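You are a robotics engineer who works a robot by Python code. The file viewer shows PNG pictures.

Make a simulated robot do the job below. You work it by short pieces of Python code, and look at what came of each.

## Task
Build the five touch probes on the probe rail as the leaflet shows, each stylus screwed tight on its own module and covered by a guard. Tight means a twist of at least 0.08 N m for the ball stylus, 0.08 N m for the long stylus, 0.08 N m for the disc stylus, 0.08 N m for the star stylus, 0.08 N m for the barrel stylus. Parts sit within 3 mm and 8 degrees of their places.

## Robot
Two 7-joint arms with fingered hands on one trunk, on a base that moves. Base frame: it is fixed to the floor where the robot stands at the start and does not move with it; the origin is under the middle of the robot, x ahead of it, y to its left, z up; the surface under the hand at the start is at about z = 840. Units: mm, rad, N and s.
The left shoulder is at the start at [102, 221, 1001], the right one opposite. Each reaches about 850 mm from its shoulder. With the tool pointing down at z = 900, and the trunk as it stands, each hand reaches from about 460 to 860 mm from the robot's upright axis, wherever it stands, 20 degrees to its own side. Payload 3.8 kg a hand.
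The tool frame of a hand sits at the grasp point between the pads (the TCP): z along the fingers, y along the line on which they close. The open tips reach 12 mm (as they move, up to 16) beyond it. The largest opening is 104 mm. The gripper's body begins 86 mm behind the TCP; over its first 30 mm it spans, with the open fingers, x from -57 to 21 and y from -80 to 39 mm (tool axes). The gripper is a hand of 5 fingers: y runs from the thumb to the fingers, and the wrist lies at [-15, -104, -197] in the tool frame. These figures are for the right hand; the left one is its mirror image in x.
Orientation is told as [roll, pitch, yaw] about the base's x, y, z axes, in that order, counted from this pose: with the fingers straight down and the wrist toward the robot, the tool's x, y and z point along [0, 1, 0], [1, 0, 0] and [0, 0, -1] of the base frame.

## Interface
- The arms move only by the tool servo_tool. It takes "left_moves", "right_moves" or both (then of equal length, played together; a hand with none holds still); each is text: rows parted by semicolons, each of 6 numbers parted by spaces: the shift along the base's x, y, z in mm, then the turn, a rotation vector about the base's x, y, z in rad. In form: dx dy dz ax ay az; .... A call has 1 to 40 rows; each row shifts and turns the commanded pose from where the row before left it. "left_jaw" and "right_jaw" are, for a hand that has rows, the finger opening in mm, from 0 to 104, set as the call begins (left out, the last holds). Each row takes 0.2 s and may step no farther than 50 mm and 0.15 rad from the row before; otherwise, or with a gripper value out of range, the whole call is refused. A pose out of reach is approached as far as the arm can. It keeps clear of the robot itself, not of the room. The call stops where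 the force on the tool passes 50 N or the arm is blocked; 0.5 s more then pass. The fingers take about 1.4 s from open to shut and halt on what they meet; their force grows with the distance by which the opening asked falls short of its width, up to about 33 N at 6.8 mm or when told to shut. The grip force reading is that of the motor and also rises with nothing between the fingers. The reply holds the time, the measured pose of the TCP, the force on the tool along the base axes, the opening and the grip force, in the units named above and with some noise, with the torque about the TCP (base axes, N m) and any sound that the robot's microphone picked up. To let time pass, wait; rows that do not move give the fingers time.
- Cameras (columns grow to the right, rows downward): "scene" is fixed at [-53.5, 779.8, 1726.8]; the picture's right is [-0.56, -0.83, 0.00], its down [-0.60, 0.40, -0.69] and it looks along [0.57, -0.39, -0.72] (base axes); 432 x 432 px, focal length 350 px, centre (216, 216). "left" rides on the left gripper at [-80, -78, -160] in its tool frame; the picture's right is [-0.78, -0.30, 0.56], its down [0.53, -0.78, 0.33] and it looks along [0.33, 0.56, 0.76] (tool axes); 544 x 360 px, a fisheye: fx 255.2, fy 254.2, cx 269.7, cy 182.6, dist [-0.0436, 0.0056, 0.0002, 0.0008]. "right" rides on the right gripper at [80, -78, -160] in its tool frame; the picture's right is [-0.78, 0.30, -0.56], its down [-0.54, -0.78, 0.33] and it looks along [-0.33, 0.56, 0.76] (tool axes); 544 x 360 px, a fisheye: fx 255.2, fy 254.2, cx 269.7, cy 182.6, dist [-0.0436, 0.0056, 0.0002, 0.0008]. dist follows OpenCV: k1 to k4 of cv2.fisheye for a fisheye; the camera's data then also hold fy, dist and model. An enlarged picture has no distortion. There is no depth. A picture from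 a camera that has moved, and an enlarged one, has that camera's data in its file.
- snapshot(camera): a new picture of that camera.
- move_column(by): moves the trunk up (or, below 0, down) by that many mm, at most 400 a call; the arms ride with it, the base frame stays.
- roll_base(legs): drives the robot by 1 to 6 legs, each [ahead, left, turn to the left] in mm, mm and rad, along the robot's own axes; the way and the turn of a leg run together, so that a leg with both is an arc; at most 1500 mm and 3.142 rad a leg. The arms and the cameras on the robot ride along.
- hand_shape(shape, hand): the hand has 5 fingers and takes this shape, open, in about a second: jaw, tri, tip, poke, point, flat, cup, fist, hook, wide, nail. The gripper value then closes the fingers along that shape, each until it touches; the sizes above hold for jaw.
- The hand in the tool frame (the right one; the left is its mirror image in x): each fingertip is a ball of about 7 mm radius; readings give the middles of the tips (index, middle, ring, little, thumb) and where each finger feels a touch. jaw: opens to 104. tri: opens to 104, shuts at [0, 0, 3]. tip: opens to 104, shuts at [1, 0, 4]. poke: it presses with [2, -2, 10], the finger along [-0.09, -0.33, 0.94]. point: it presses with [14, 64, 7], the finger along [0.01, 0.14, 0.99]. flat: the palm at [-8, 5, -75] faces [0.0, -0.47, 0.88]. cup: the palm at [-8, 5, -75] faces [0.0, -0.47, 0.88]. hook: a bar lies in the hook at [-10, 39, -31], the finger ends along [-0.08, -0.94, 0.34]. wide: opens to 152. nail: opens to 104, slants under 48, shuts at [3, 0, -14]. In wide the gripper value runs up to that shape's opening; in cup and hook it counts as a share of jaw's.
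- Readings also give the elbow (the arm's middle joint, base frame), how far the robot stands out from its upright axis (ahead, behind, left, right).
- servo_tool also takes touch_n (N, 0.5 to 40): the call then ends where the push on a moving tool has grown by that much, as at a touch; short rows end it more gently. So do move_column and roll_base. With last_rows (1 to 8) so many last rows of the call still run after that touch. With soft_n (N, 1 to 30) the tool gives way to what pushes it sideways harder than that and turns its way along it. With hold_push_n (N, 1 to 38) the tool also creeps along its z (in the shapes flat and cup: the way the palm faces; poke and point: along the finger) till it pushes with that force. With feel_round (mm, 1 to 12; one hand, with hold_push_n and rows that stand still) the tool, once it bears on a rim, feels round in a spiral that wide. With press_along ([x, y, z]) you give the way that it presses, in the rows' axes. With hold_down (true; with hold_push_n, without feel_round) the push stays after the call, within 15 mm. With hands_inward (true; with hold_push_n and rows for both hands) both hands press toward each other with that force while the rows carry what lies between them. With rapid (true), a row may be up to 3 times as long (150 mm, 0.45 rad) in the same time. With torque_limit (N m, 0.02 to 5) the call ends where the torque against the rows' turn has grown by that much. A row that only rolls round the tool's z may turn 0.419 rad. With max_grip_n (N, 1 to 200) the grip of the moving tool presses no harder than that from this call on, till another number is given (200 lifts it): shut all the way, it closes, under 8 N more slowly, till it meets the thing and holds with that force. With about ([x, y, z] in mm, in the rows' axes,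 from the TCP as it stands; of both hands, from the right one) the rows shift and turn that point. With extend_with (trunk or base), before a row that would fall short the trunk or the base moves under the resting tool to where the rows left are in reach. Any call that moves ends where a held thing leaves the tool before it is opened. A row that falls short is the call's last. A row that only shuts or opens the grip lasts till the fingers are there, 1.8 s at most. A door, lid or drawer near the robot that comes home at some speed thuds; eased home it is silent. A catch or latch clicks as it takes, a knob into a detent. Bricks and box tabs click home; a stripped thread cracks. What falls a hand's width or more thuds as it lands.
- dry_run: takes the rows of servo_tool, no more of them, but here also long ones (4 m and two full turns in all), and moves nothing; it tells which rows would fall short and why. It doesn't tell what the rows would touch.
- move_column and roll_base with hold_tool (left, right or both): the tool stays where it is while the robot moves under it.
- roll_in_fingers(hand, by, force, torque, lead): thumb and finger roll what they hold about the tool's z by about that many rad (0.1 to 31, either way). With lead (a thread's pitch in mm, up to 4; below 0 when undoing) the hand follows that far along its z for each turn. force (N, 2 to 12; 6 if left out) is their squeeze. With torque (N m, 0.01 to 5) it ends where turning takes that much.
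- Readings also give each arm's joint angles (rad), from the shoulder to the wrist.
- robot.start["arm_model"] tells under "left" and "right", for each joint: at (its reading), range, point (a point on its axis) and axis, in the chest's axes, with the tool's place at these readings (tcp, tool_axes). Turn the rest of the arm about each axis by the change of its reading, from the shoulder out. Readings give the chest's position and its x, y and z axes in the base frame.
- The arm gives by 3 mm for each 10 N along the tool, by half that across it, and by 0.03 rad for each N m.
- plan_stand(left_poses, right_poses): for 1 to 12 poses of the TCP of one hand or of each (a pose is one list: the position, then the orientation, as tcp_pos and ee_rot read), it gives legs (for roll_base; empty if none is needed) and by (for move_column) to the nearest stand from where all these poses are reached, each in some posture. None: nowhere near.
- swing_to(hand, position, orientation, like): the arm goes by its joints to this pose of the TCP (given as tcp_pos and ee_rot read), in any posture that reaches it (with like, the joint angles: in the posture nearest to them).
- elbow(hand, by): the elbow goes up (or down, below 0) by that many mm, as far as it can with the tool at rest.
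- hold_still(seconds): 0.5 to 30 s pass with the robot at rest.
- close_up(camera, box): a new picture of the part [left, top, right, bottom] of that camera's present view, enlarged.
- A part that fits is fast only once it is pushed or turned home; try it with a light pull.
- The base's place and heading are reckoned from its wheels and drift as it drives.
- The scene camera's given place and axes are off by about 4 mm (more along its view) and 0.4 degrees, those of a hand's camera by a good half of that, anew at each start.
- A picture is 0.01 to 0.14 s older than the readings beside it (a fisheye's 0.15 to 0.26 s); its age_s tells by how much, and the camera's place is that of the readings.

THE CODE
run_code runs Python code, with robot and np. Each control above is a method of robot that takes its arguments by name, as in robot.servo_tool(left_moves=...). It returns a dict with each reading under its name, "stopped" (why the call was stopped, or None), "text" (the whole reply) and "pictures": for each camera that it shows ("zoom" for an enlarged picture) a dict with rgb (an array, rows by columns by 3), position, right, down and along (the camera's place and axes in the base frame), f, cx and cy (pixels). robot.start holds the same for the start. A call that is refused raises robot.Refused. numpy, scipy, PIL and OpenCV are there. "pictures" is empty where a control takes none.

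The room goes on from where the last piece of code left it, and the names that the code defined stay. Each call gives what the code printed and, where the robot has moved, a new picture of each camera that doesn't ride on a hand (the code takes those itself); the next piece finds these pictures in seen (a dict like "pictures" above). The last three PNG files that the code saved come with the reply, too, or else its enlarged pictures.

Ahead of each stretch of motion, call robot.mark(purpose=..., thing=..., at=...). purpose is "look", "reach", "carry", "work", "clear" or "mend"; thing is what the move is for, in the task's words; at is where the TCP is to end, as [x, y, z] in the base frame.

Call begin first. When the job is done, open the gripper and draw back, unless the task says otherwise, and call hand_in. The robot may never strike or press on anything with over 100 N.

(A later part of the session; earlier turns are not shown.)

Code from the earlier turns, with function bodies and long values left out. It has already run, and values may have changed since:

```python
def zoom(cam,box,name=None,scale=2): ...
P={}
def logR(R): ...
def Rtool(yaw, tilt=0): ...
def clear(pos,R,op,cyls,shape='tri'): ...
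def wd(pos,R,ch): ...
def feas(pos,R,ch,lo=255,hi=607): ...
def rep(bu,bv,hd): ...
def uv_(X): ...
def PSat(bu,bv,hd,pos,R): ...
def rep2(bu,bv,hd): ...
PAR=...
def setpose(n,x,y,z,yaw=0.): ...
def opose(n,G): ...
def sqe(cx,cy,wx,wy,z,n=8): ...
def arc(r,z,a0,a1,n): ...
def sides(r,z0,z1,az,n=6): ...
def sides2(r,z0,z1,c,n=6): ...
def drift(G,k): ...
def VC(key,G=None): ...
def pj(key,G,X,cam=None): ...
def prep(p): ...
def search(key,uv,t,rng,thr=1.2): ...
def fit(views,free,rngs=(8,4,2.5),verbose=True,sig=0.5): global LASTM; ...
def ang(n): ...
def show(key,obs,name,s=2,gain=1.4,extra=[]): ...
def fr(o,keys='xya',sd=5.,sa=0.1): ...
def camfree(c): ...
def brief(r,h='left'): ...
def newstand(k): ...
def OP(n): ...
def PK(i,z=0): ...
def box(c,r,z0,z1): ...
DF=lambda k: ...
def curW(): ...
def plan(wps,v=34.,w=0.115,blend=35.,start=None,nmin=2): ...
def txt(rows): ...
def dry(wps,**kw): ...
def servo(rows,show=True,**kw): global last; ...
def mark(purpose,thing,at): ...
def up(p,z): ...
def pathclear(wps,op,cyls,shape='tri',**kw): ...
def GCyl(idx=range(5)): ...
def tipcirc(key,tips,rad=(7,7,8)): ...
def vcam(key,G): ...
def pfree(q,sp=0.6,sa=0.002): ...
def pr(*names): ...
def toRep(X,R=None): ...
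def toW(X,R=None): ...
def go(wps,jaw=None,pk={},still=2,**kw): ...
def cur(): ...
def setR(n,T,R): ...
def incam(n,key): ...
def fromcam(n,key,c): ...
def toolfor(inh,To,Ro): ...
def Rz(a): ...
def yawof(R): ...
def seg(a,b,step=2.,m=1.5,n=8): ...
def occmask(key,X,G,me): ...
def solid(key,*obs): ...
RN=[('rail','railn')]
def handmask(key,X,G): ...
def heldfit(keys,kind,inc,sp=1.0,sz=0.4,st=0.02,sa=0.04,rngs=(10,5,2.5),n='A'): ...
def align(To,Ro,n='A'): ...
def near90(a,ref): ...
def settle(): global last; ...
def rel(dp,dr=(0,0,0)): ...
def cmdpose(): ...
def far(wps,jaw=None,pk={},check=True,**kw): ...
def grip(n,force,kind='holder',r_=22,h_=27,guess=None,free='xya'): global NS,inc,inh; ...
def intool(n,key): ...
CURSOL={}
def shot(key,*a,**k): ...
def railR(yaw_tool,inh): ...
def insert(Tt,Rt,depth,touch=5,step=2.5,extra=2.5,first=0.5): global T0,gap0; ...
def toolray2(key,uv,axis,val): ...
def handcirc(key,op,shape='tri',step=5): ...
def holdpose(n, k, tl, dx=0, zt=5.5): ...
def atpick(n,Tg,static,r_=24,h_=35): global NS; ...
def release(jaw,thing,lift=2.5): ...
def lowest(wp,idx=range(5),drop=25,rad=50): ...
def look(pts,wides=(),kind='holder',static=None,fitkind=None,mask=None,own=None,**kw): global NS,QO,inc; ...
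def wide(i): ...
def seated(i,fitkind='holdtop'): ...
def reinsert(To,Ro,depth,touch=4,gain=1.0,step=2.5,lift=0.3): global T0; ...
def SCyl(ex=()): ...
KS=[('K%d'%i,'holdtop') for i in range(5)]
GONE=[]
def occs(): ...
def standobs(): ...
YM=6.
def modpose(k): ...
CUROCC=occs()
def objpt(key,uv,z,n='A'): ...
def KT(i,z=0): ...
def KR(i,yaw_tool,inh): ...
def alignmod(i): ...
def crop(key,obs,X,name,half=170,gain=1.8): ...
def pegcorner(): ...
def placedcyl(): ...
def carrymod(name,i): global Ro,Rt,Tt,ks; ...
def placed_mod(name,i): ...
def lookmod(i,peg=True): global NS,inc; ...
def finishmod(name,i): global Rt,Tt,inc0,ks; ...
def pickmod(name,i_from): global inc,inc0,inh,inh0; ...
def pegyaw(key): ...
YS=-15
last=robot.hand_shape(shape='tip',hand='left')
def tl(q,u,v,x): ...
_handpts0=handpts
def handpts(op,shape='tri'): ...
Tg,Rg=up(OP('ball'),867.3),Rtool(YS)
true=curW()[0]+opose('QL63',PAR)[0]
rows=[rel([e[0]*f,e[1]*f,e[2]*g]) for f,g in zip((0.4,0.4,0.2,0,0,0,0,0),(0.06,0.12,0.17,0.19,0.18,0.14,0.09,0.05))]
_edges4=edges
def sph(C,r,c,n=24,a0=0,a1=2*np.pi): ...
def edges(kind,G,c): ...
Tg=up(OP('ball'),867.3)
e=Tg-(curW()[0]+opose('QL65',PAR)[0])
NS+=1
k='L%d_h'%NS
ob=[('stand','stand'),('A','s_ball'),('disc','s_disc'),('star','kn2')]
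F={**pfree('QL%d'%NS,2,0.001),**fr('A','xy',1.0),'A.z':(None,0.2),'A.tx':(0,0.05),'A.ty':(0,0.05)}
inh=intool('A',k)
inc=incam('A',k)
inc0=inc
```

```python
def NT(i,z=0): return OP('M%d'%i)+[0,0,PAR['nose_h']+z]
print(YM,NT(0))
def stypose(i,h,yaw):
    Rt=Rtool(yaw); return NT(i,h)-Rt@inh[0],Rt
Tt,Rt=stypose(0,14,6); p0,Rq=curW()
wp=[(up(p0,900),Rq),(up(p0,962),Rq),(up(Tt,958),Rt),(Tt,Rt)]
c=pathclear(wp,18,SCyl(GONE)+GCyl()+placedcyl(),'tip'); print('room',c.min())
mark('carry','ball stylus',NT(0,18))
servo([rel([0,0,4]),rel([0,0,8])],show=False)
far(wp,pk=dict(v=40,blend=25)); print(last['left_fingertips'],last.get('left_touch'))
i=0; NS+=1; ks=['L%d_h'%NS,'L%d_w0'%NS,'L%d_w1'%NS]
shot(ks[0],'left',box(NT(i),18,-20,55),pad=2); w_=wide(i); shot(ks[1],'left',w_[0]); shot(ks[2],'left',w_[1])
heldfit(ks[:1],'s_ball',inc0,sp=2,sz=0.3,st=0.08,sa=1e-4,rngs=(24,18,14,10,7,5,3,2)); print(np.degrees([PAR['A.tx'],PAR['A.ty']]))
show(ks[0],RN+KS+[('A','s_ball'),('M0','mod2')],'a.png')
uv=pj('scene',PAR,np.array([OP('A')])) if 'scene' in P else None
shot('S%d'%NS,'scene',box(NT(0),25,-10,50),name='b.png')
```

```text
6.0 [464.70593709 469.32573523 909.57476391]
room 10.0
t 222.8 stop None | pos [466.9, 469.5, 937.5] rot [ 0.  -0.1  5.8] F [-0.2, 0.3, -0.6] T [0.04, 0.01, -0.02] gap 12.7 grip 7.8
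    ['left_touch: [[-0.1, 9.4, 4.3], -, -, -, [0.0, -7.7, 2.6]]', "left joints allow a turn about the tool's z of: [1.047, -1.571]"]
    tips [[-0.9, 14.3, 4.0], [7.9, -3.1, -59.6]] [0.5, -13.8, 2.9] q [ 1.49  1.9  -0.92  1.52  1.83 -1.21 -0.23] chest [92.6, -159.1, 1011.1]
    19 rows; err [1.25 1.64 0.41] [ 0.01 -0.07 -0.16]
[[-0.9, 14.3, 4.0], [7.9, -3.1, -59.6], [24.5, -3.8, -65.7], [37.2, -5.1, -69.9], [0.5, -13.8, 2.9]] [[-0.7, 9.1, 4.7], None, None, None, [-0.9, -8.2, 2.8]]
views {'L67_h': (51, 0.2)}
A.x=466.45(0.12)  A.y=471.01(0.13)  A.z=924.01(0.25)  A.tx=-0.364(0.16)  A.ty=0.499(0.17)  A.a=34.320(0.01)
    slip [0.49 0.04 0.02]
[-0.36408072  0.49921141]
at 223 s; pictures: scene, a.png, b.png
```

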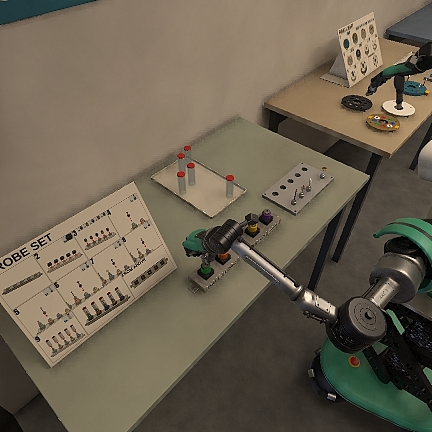

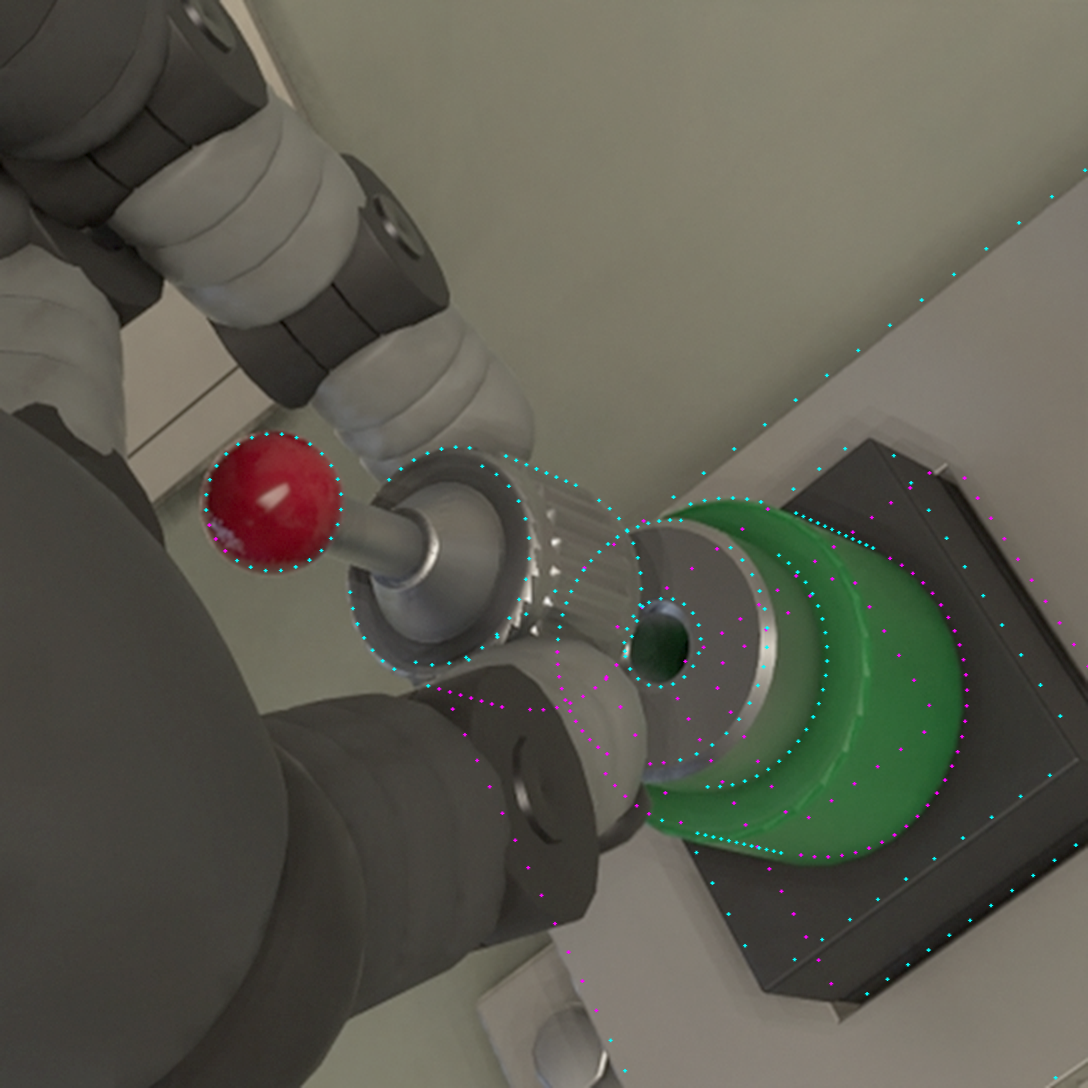

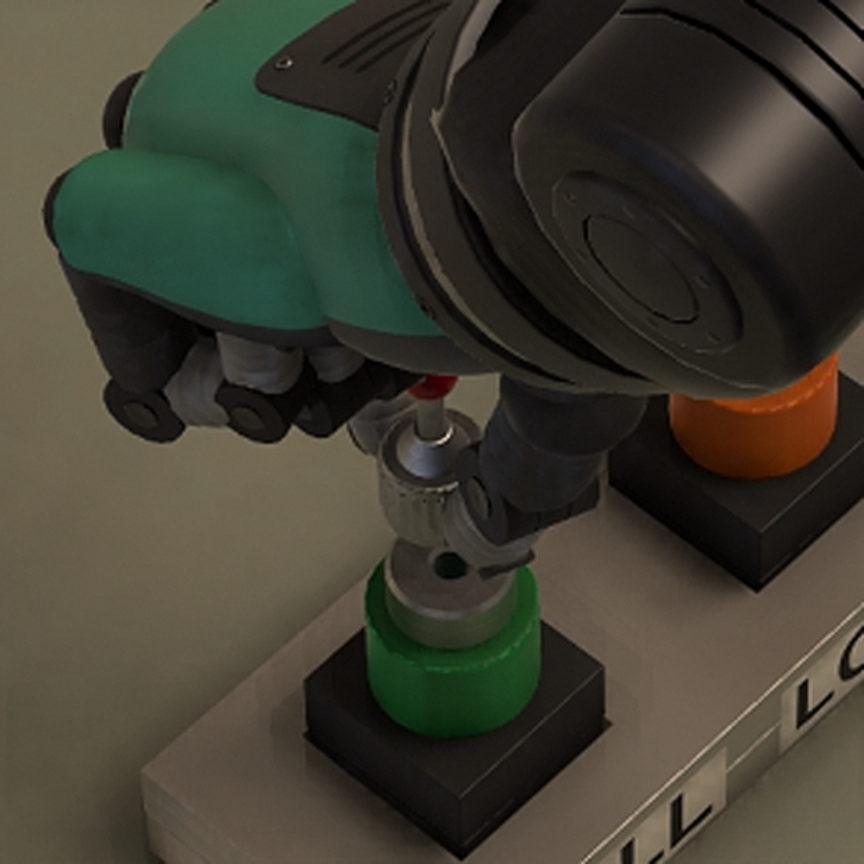

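```python
def looksty(i,kind,new=True,top=55,name='a.png',sp=2,st=0.08):
    global inc,NS,ks
    if new:
        NS+=1; ks=['L%d_h'%NS,'L%d_w0'%NS,'L%d_w1'%NS]
        shot(ks[0],'left',box(NT(i),18,-25,top),pad=2); w_=wide(i); shot(ks[1],'left',w_[0]); shot(ks[2],'left',w_[1])
    heldfit(ks[:1],kind,inc0,sp=sp,sz=0.3,st=st,sa=1e-4,rngs=(24,18,14,10,7,5,3,2))
    inc=incam('A',ks[0])
    for k_ in ks: solid(k_,('A','knurl'))
    M='M%d'%i; st_=RN+KS+[('M%d'%j,'mod2') for j in range(5) if abs(j-i)<=1]
    F=pfree('QL%d'%NS,1.5,0.001)
    for j in range(5):
        if abs(j-i)<=1: F.update({'M%d.x'%j:(None,0.4),'M%d.y'%j:(None,0.4),'K%d.x'%j:(None,0.3),'K%d.y'%j:(None,0.3)})
    fit({k_:st_ for k_ in ks},F,rngs=(20,14,8,4,2),verbose=False); pr('QL%d'%NS); fromcam('A',ks[0],inc)
    Ta,Ra=opose('A',PAR); print('    M',OP(M).round(2),'knurl-nose',(Ta-NT(i)).round(2),'tilt',np.degrees([PAR['A.tx'],PAR['A.ty']]).round(1),'stud end',(Ta-5*Ra[:,2]-NT(i)).round(2))
    show(ks[0],st_+[('A',kind)],name); return ks
CURSOL['M4']='module'
ks=looksty(0,'s_ball',new=False); show(ks[2],RN+KS+[('M1','mod2')],'b.png')
```

```text
views {'L67_h': (51, 0.2)}
A.x=466.45(0.12)  A.y=471.01(0.13)  A.z=924.01(0.25)  A.tx=-0.364(0.16)  A.ty=0.499(0.17)  A.a=34.320(0.01)
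    slip [0.49 0.04 0.02]
QL67 [ 0.75 -0.84  0.17] [ 0.03 -0.01 -0.02]
    M [465.43 469.22 879.94] knurl-nose [ 1.77  0.95 14.6 ] tilt [-0.4  0.5] stud end [1.73 0.92 9.6 ]
at 223 s; pictures: a.png, b.png
```

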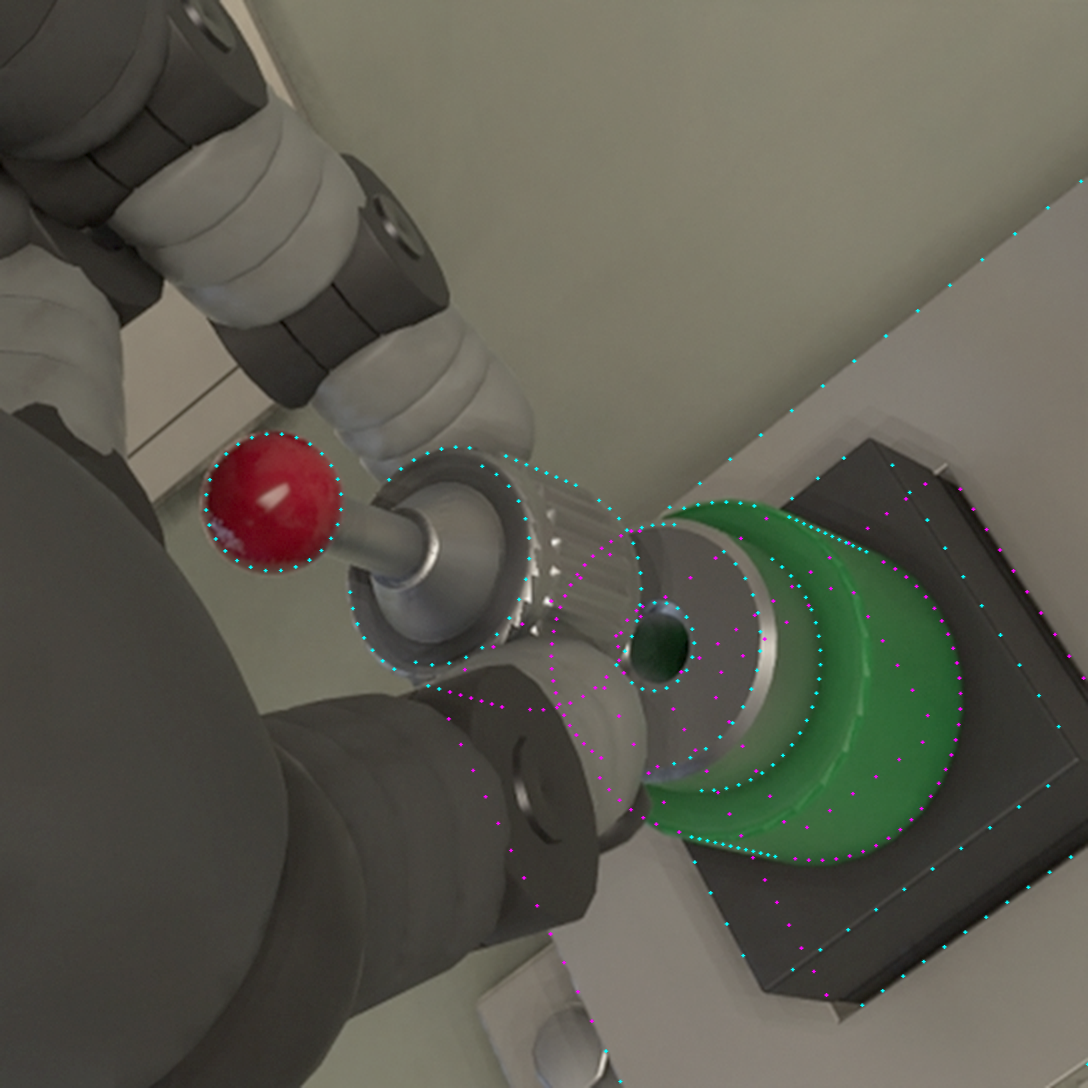

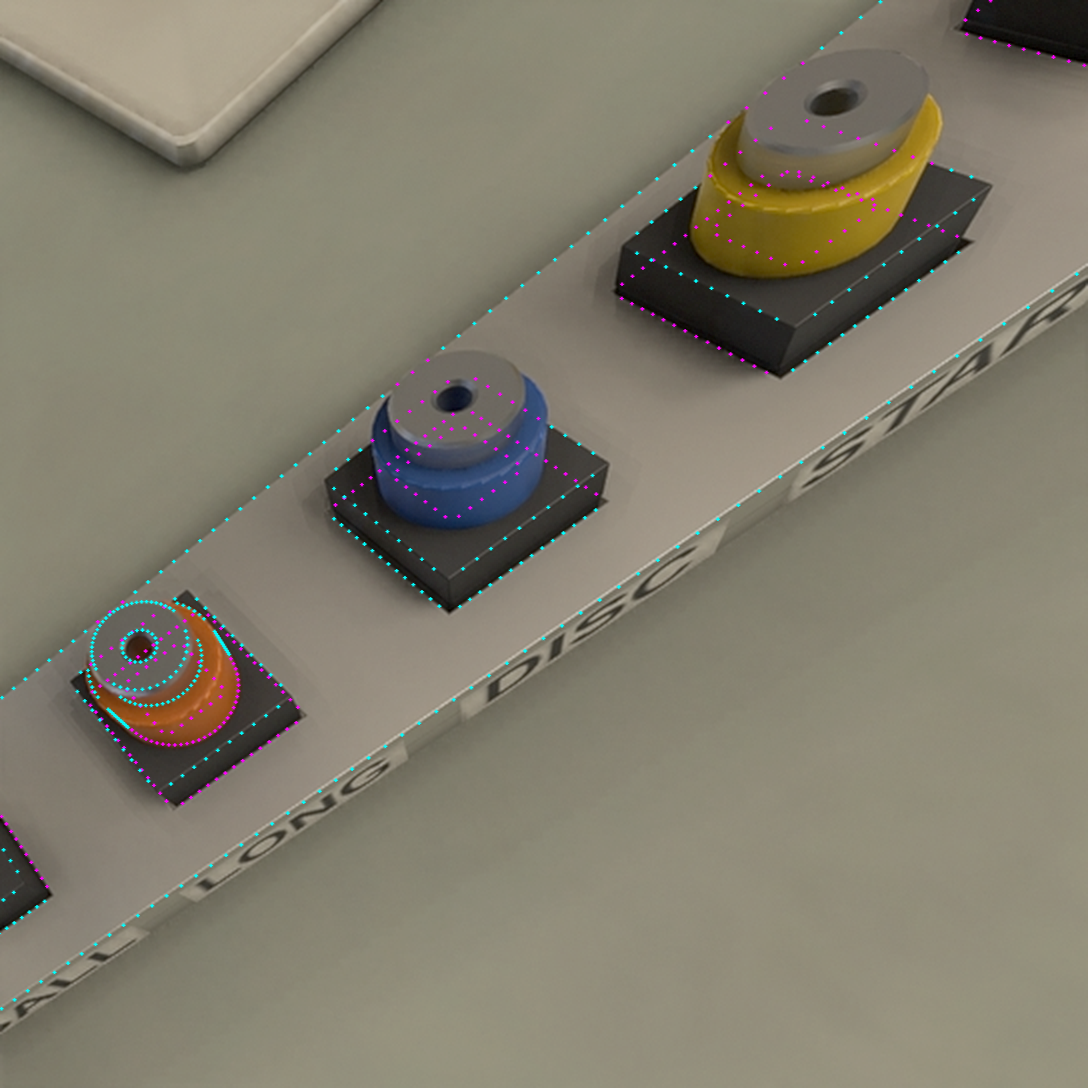

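```python
def studoff(i):
    Ta,Ra=opose('A',PAR); return Ta-5*Ra[:,2]-NT(i),(Ta-NT(i))[2]
o,h=studoff(0)
mark('work','ball stylus',NT(0,12))
servo([rel([-o[0],-o[1],-(h-8.5)/2]),rel([0,0,-(h-8.5)/2])],show=False); settle(); brief(last)
ks=looksty(0,'s_ball'); shot('S%d'%NS,'scene',box(NT(0),15,-5,30),name='b.png',minhalf=10,pad=2)
```

```text
t 224.4 stop None | pos [465.4, 468.4, 930.0] rot [ 0.  -0.1  5.7] F [-0.7, 0.7, -1.3] T [-0.02, -0.03, -0.01] gap 12.7 grip 8.5
    ['left_mean force: [0.0, -0.26, -0.62]', 'left_touch: [[0.4, 8.7, 4.1], -, -, -, [-0.5, -7.7, 3.4]]']
    tips [[-0.9, 14.3, 4.0], [7.9, -3.1, -59.6]] [0.5, -13.8, 2.9] q [ 1.5   1.92 -0.94  1.54  1.85 -1.18 -0.23] chest [92.6, -159.0, 1011.0]
views {'L68_h': (57, 0.24)}
A.x=464.87(0.12)  A.y=467.88(0.13)  A.z=917.95(0.25)  A.tx=-0.389(0.16)  A.ty=0.488(0.18)  A.a=34.319(0.01)
    slip [0.53 0.08 0.02]
QL68 [ 0.72  1.4  -0.19] [ 0.08  0.02 -0.  ]
    M [465.47 469.33 879.94] knurl-nose [ 0.13 -0.04  8.18] tilt [-0.4  0.5] stud end [ 0.08 -0.07  3.18]
at 224 s; pictures: scene, a.png, b.png
```

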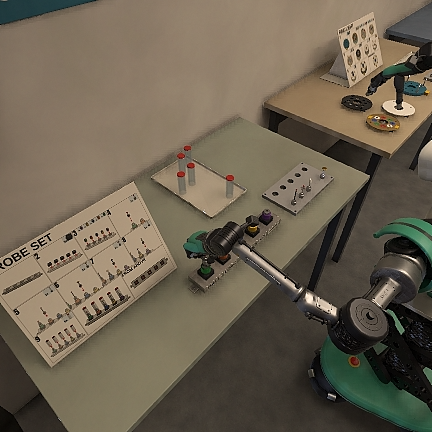

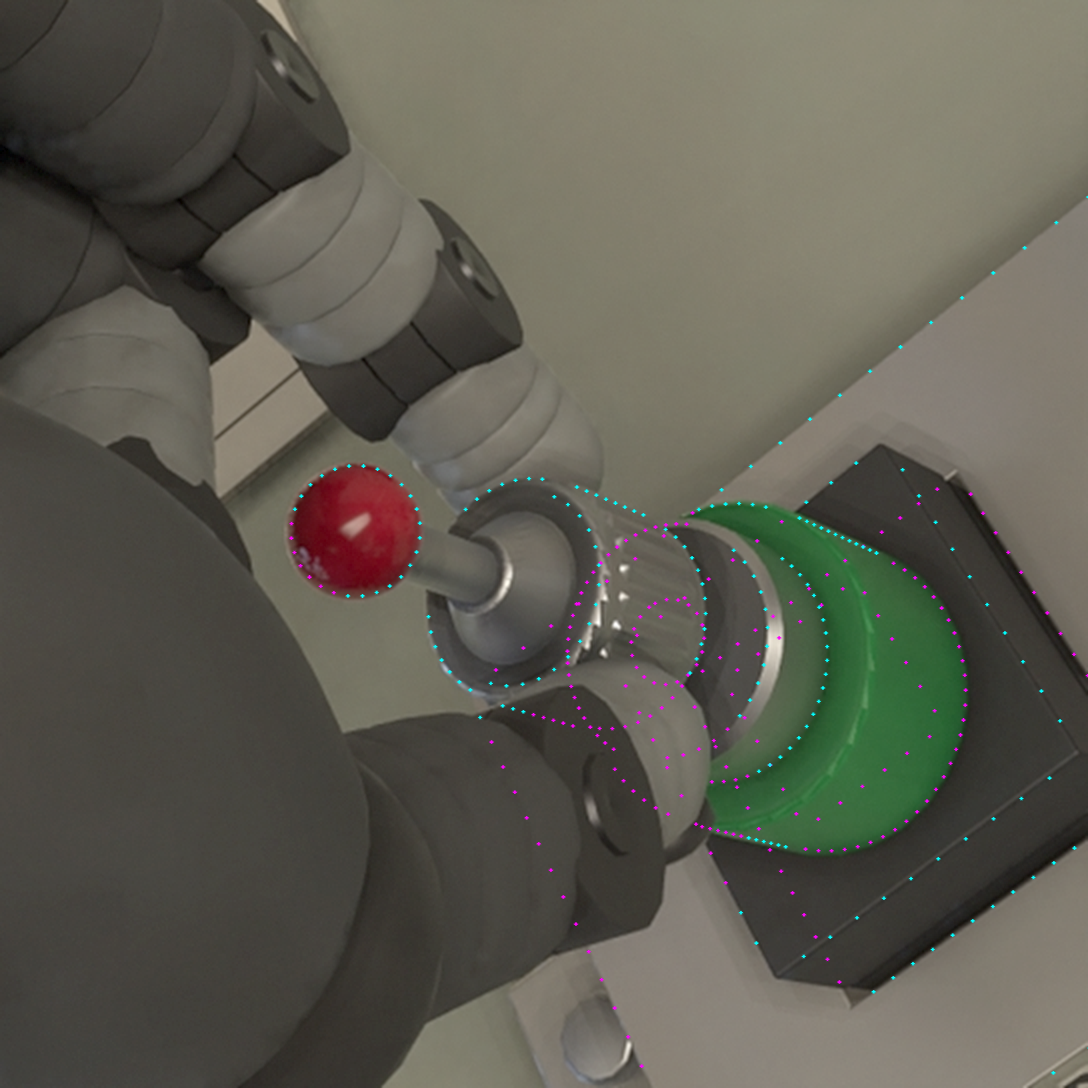

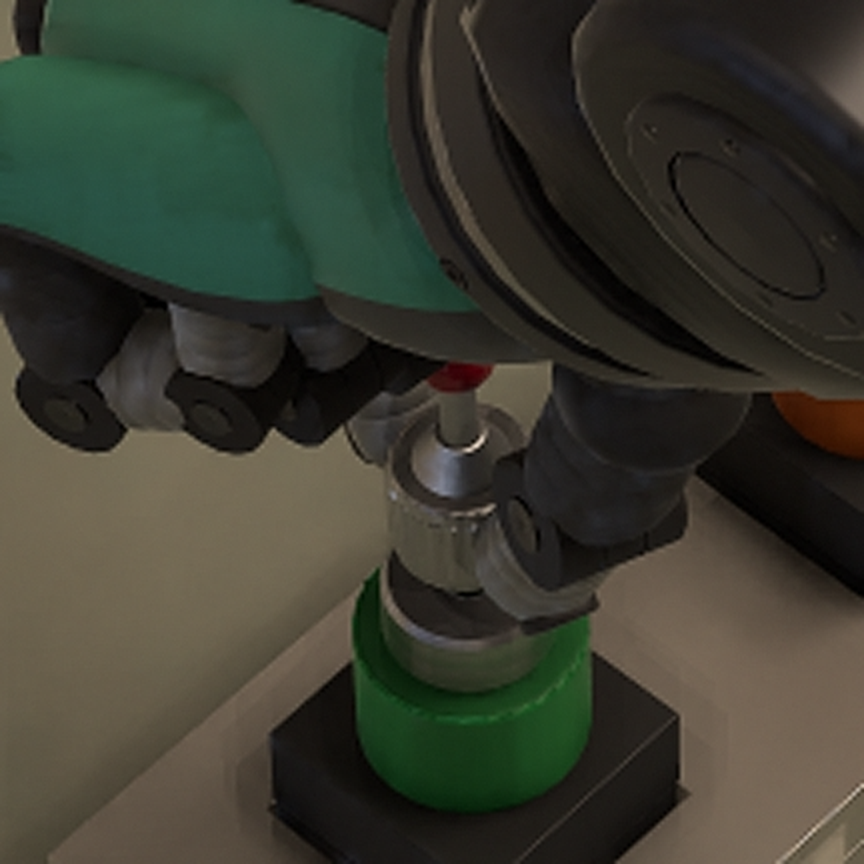

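```python
z0=curW()[0][2]
servo([rel([0,0,-0.8])]*10,touch_n=2.5); settle(); brief(last); print(z0-curW()[0][2])
ks=looksty(0,'s_ball'); shot('S%d'%NS,'scene',box(NT(0),15,-5,30),name='b.png',minhalf=10,pad=2)
```

```text
t 226.6 stop stopped in row 8 (left hand): the force on the tool changed by as much as was asked; the commanded pose now lies on the row's line, as far along as the tool got | pos [464.2, 468.0, 924.8] rot [ 0.  -0.1  5.7] F [-0.1, 0.5, 1.8] T [-0.01, -0.02, -0.07] gap 11.8 grip 7.6
    ['left_touch: [[-2.7, 9.0, 3.6], -, -, -, [-0.7, -7.9, 3.5]]', "left joints allow a turn about the tool's z of: [1.047, -1.571]", "stopped in row 8 (left hand): the force on the tool changed by as much as was asked; the commanded pose now lies on the row's line, as far along as the tool got"]
    tips [[-0.9, 14.3, 4.0], [7.9, -3.1, -59.6]] [0.5, -13.8, 2.9] q [ 1.5   1.93 -0.96  1.55  1.85 -1.16 -0.23] chest [92.4, -159.2, 1011.1]
t 227.1 stop None | pos [464.2, 468.0, 924.8] rot [0.  0.  5.6] F [-0.1, -0.4, 1.8] T [0.0, 0.0, 0.01] gap 11.8 grip 8.5
    ['left_mean force: [-0.18, 0.25, 1.68]', 'left_touch: [[-0.7, 9.5, 3.6], -, -, -, [-1.0, -8.3, 2.8]]']
    tips [[-0.9, 14.3, 4.0], [7.9, -3.1, -59.6]] [0.5, -13.8, 2.9] q [ 1.5   1.93 -0.96  1.55  1.85 -1.16 -0.23] chest [92.4, -159.2, 1011.1]
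5.461992127805161
views {'L69_h': (51, 0.15)}
A.x=464.15(0.12)  A.y=466.39(0.13)  A.z=912.48(0.26)  A.tx=0.232(0.17)  A.ty=0.134(0.19)  A.a=34.264(0.01)
    slip [ 0.52 -0.03  0.02]
QL69 [0.53 2.47 0.23] [ 0.09  0.01 -0.04]
    M [465.56 469.47 879.94] knurl-nose [-0.87 -0.61  3.14] tilt [0.2 0.1] stud end [-0.88 -0.58 -1.86]
at 227 s; pictures: scene, a.png, b.png
```

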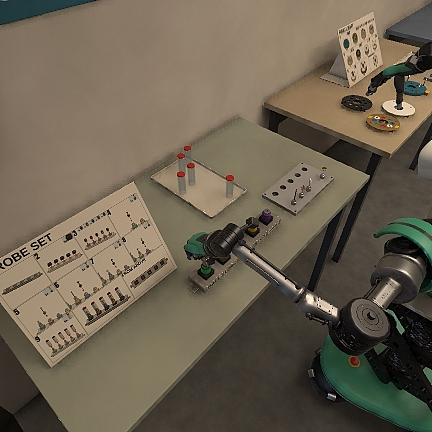

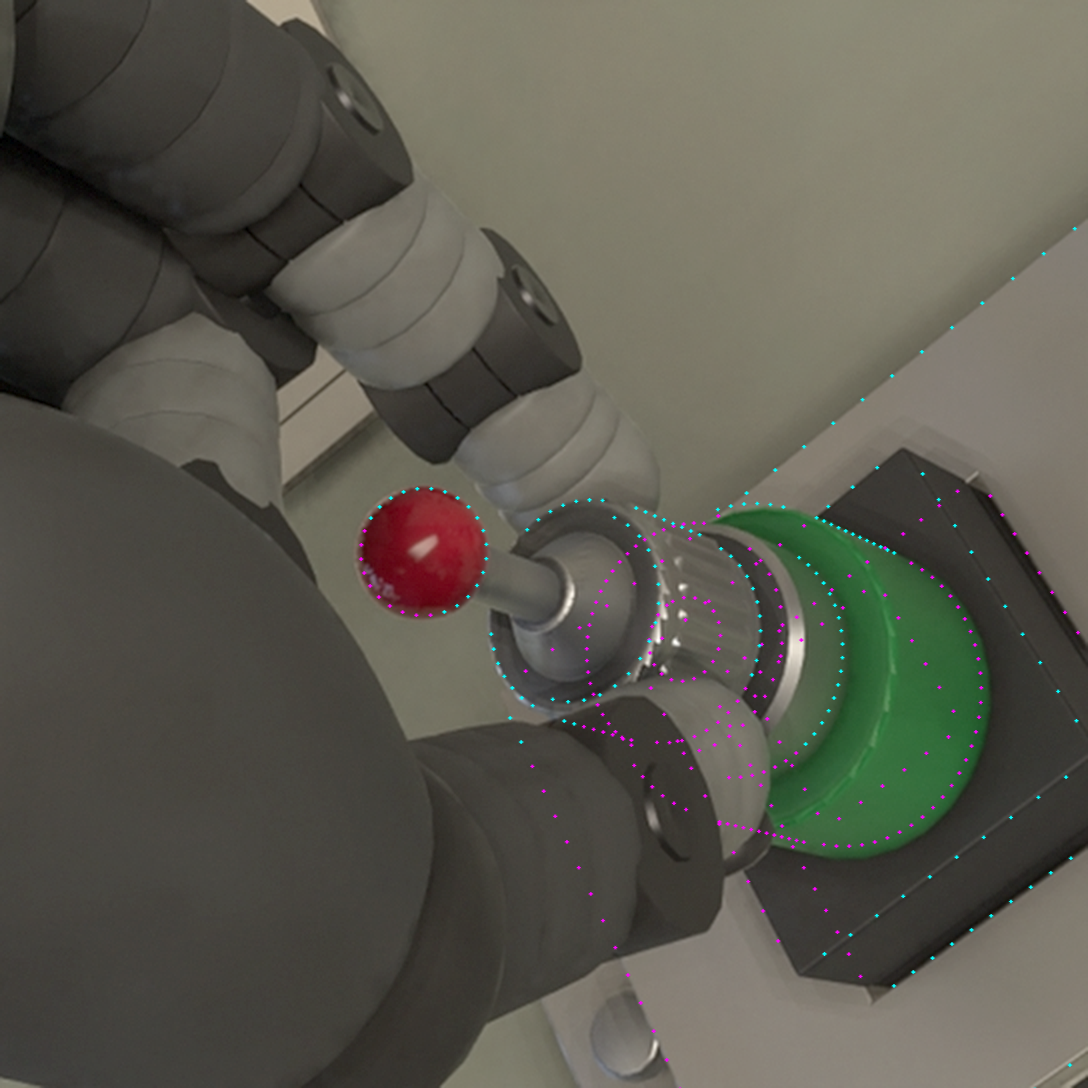

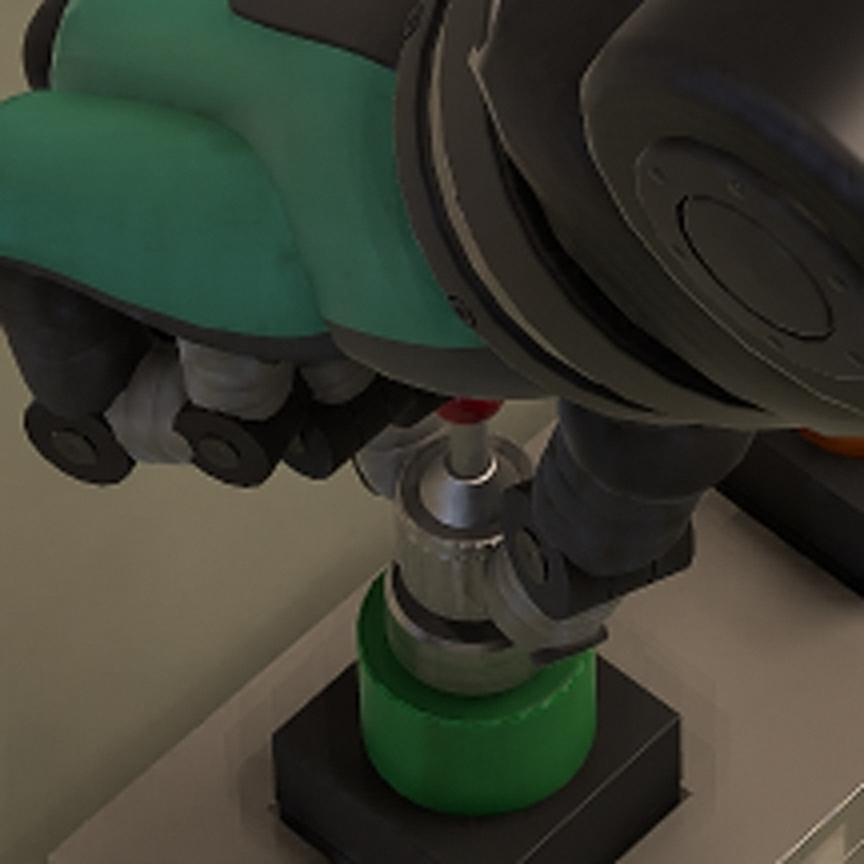

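```python
mark('work','ball stylus',NT(0,12))
last=robot.roll_in_fingers(hand='left',by=6.3,force=6,torque=0.11,lead=1.0); print(last['text'])
settle()
ks=looksty(0,'s_ball'); shot('S%d'%NS,'scene',box(NT(0),15,-5,30),name='b.png',minhalf=10,pad=2)
```

```text
time: 249.6
left_tcp_pos: [465.0, 468.9, 924.5]
left_ee_rot: [0.001, -0.001, 0.098]
left_ft_force: [0.2, -0.4, 0.0]
left_ft_torque: [0.0, 0.0, -0.01]
left_finger_gap: 19.8
left_grasp_force: 0.0
left_shape: tip
left_fingertips: [[-0.9, 17.6, 4.0], [7.8, -3.3, -52.0], [24.6, -4.8, -58.9], [37.3, -6.1, -66.3], [0.3, -18.2, 3.2]]
left_joint angles: [1.496, 1.929, -0.963, 1.546, 1.854, -1.161, -0.236]
left_elbow: [67.7, 347.0, 1046.2]
right_tcp_pos: [529.6, -281.4, 1171.3]
right_ee_rot: [-0.001, 0.002, -0.003]
right_ft_force: [0.4, -0.3, 0.0]
right_ft_torque: [0.01, 0.01, -0.04]
right_finger_gap: 103.6
right_grasp_force: 0.0
right_shape: jaw
right_fingertips: [[5.9, 57.7, 2.9], [-10.3, 58.9, 3.2], [-28.0, 58.3, -0.4], [-43.3, 57.1, -18.8], [0.0, -59.2, 2.2]]
right_joint angles: [2.423, 0.576, -1.056, 1.566, -1.693, 2.012, -2.208]
right_elbow: [347.9, -518.8, 1140.0]
trunk travel left (down, up): [-98.0, 359.0]
robot x, y, heading: [28.2, -156.7, 0.0]
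stands out: [580.0, 390.0, 692.0, 437.0]
chest position: [92.6, -159.0, 1011.0]
chest axes: [[0.9445, -0.0024, -0.3286], [0.0025, 1.0, -0.0001], [0.3286, -0.0007, 0.9445]]
fingers rolled: 6.283
strokes: 11
views {'L70_h': (43, 0.23)}
A.x=461.90(0.14)  A.y=466.48(0.14)  A.z=911.81(0.27)  A.tx=-3.365(0.18)  A.ty=1.612(0.22)  A.a=34.339(0.01)
    slip [-0.72 -1.98  0.  ]
QL70 [ 1.73  0.76 -0.33] [ 0.06 -0.02 -0.01]
    M [464.99 469.35 879.94] knurl-nose [-1.36 -2.11  1.91] tilt [-3.4  1.6] stud end [-1.5  -2.4  -3.08]
at 250 s; pictures: scene, a.png, b.png
```

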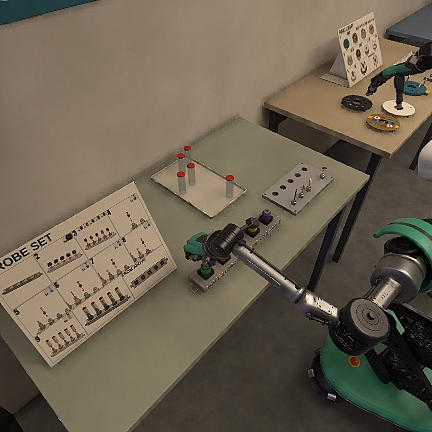

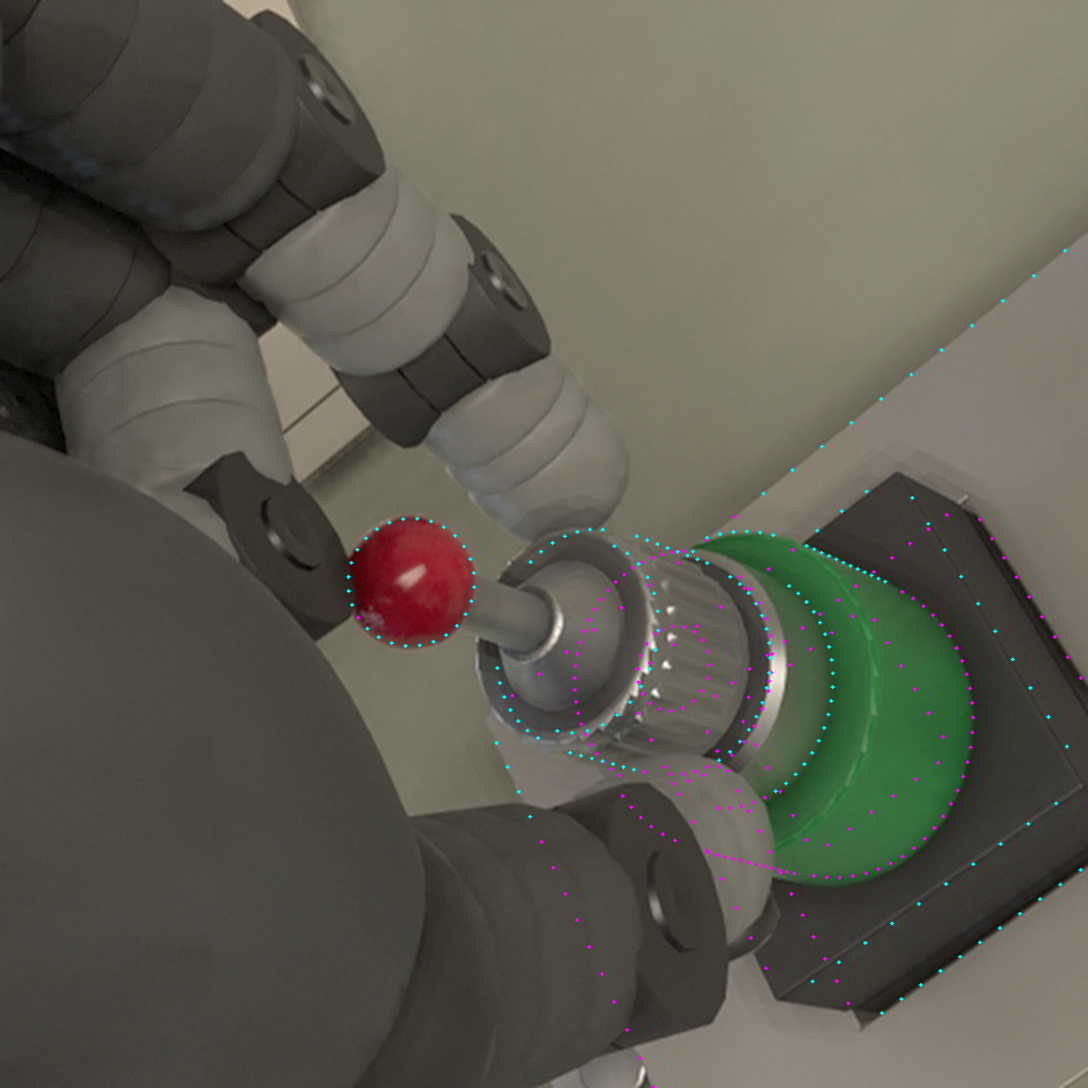

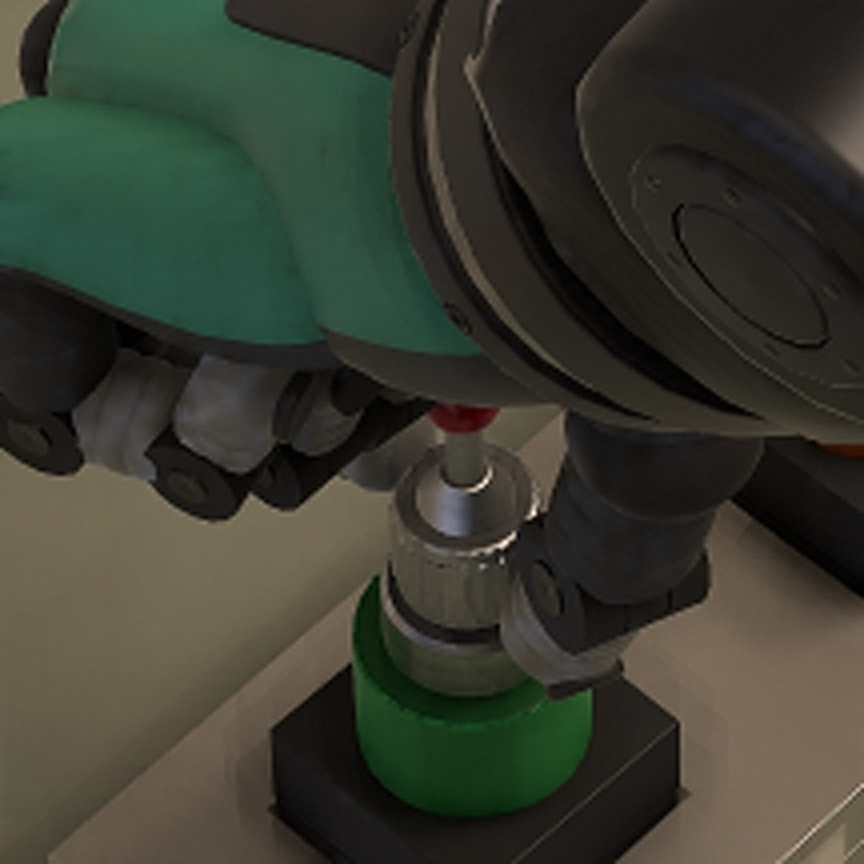

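```python
def gapfit(i,kind,g0,new=True,top=55,name='a.png'):
    global NS,ks
    if new:
        NS+=1; ks=['L%d_h'%NS,'L%d_w0'%NS,'L%d_w1'%NS]
        shot(ks[0],'left',box(NT(i),18,-25,top),pad=2); w_=wide(i); shot(ks[1],'left',w_[0]); shot(ks[2],'left',w_[1])
    M='M%d'%i; setpose('A',*NT(i,g0),PAR['A.a'])
    for k_ in ks: solid(k_,('A','knurl'))
    st_=RN+KS+[('M%d'%j,'mod2') for j in range(5) if abs(j-i)<=1 and j>=i]
    F=pfree('QL%d'%NS,1.5,0.001)
    for j in range(5):
        if abs(j-i)<=1: F.update({'M%d.x'%j:(None,0.6),'M%d.y'%j:(None,0.6),'K%d.x'%j:(None,0.4),'K%d.y'%j:(None,0.4)})
    fit({k_:st_ for k_ in ks},F,rngs=(20,14,8,4,2),verbose=False); pr('QL%d'%NS)
    setpose('A',*NT(i,g0),PAR['A.a'])
    fit({ks[0]:[('A',kind)]},{'A.x':(None,0.08),'A.y':(None,0.08),'A.z':(None,2.0),'A.tx':(0,0.01),'A.ty':(0,0.01)},rngs=(16,10,6,4,2))
    e=NT(i)-(curW()[0]+opose('QL%d'%NS,PAR)[0])
    print('    M',OP(M).round(2),'knurl-nose',(OP('A')-NT(i)).round(2),'nose in tool',(e@curW()[1]).round(2))
    show(ks[0],st_+[('A',kind)],name); return (OP('A')-NT(i))[2]
gapfit(0,'s_ball',2.0,new=False)
```

```text
QL70 [ 1.68  0.75 -0.25] [ 0.07  0.   -0.01]
views {'L70_h': (61, 0.34)}
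A.x=464.91(0.06)  A.y=469.54(0.07)  A.z=911.17(0.15)  A.tx=0.116(0.17)  A.ty=-0.365(0.17)
    M [465.   469.49 879.94] knurl-nose [-0.09  0.05  1.59] nose in tool [ 0.26  1.73 14.23]
at 250 s; pictures: a.png
```

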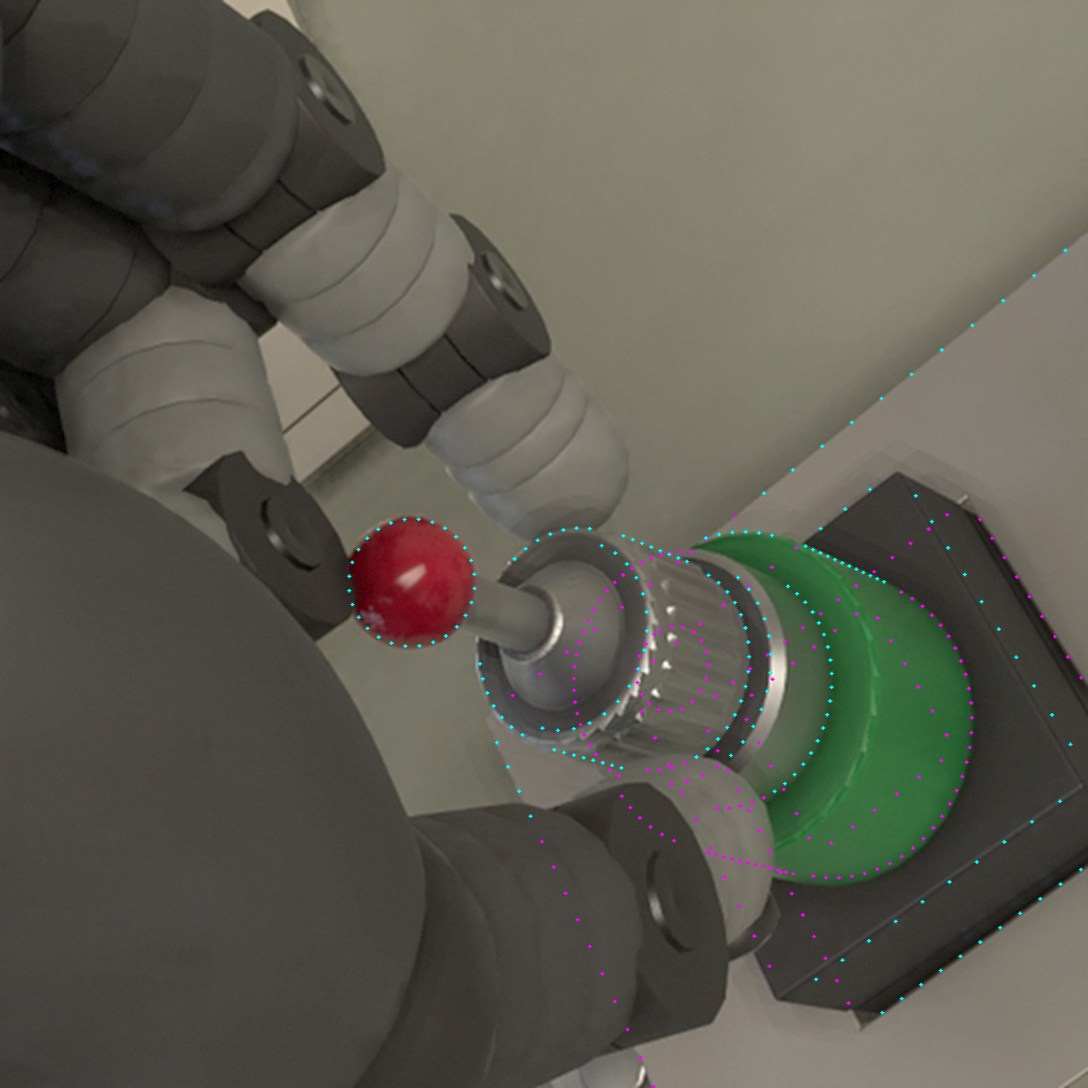

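```python
def rollit(by,torque=0.13,force=8,lead=1.0):
    global last
    last=robot.roll_in_fingers(hand='left',by=by,force=force,torque=torque,lead=lead); brief(last); return last
r=rollit(14); settle()
gapfit(0,'s_ball',0.3); shot('S%d'%NS,'scene',box(NT(0),15,-5,30),name='b.png',minhalf=10,pad=2)
```

```text
t 290.3 stop None | pos [464.9, 469.2, 925.0] rot [ 0.1 -0.1  5.6] F [1.0, -0.9, 1.1] T [-0.01, 0.03, 0.02] gap 22.5 grip 0.1
    ['left_mean force: [-0.14, -0.07, 0.0]', 'fingers rolled: 14.032', 'strokes: 19']
    tips [[-3.4, 18.2, 4.1], [8.9, -3.4, -46.4]] [2.6, -17.8, 3.0] q [ 1.5   1.93 -0.96  1.55  1.85 -1.16 -0.24] chest [92.6, -159.0, 1011.0]
QL71 [ 1.77  0.76 -0.65] [ 0.07 -0.03 -0.03]
views {'L71_h': (24, 0.47)}
A.x=462.70(0.07)  A.y=471.49(0.07)  A.z=908.92(0.28)  A.tx=-0.422(0.32)  A.ty=-1.202(0.26)
    M [462.75 471.45 879.94] knurl-nose [-0.06  0.03 -0.66] nose in tool [ 2.33 -0.39 14.32]
at 291 s; pictures: scene, a.png, b.png
```

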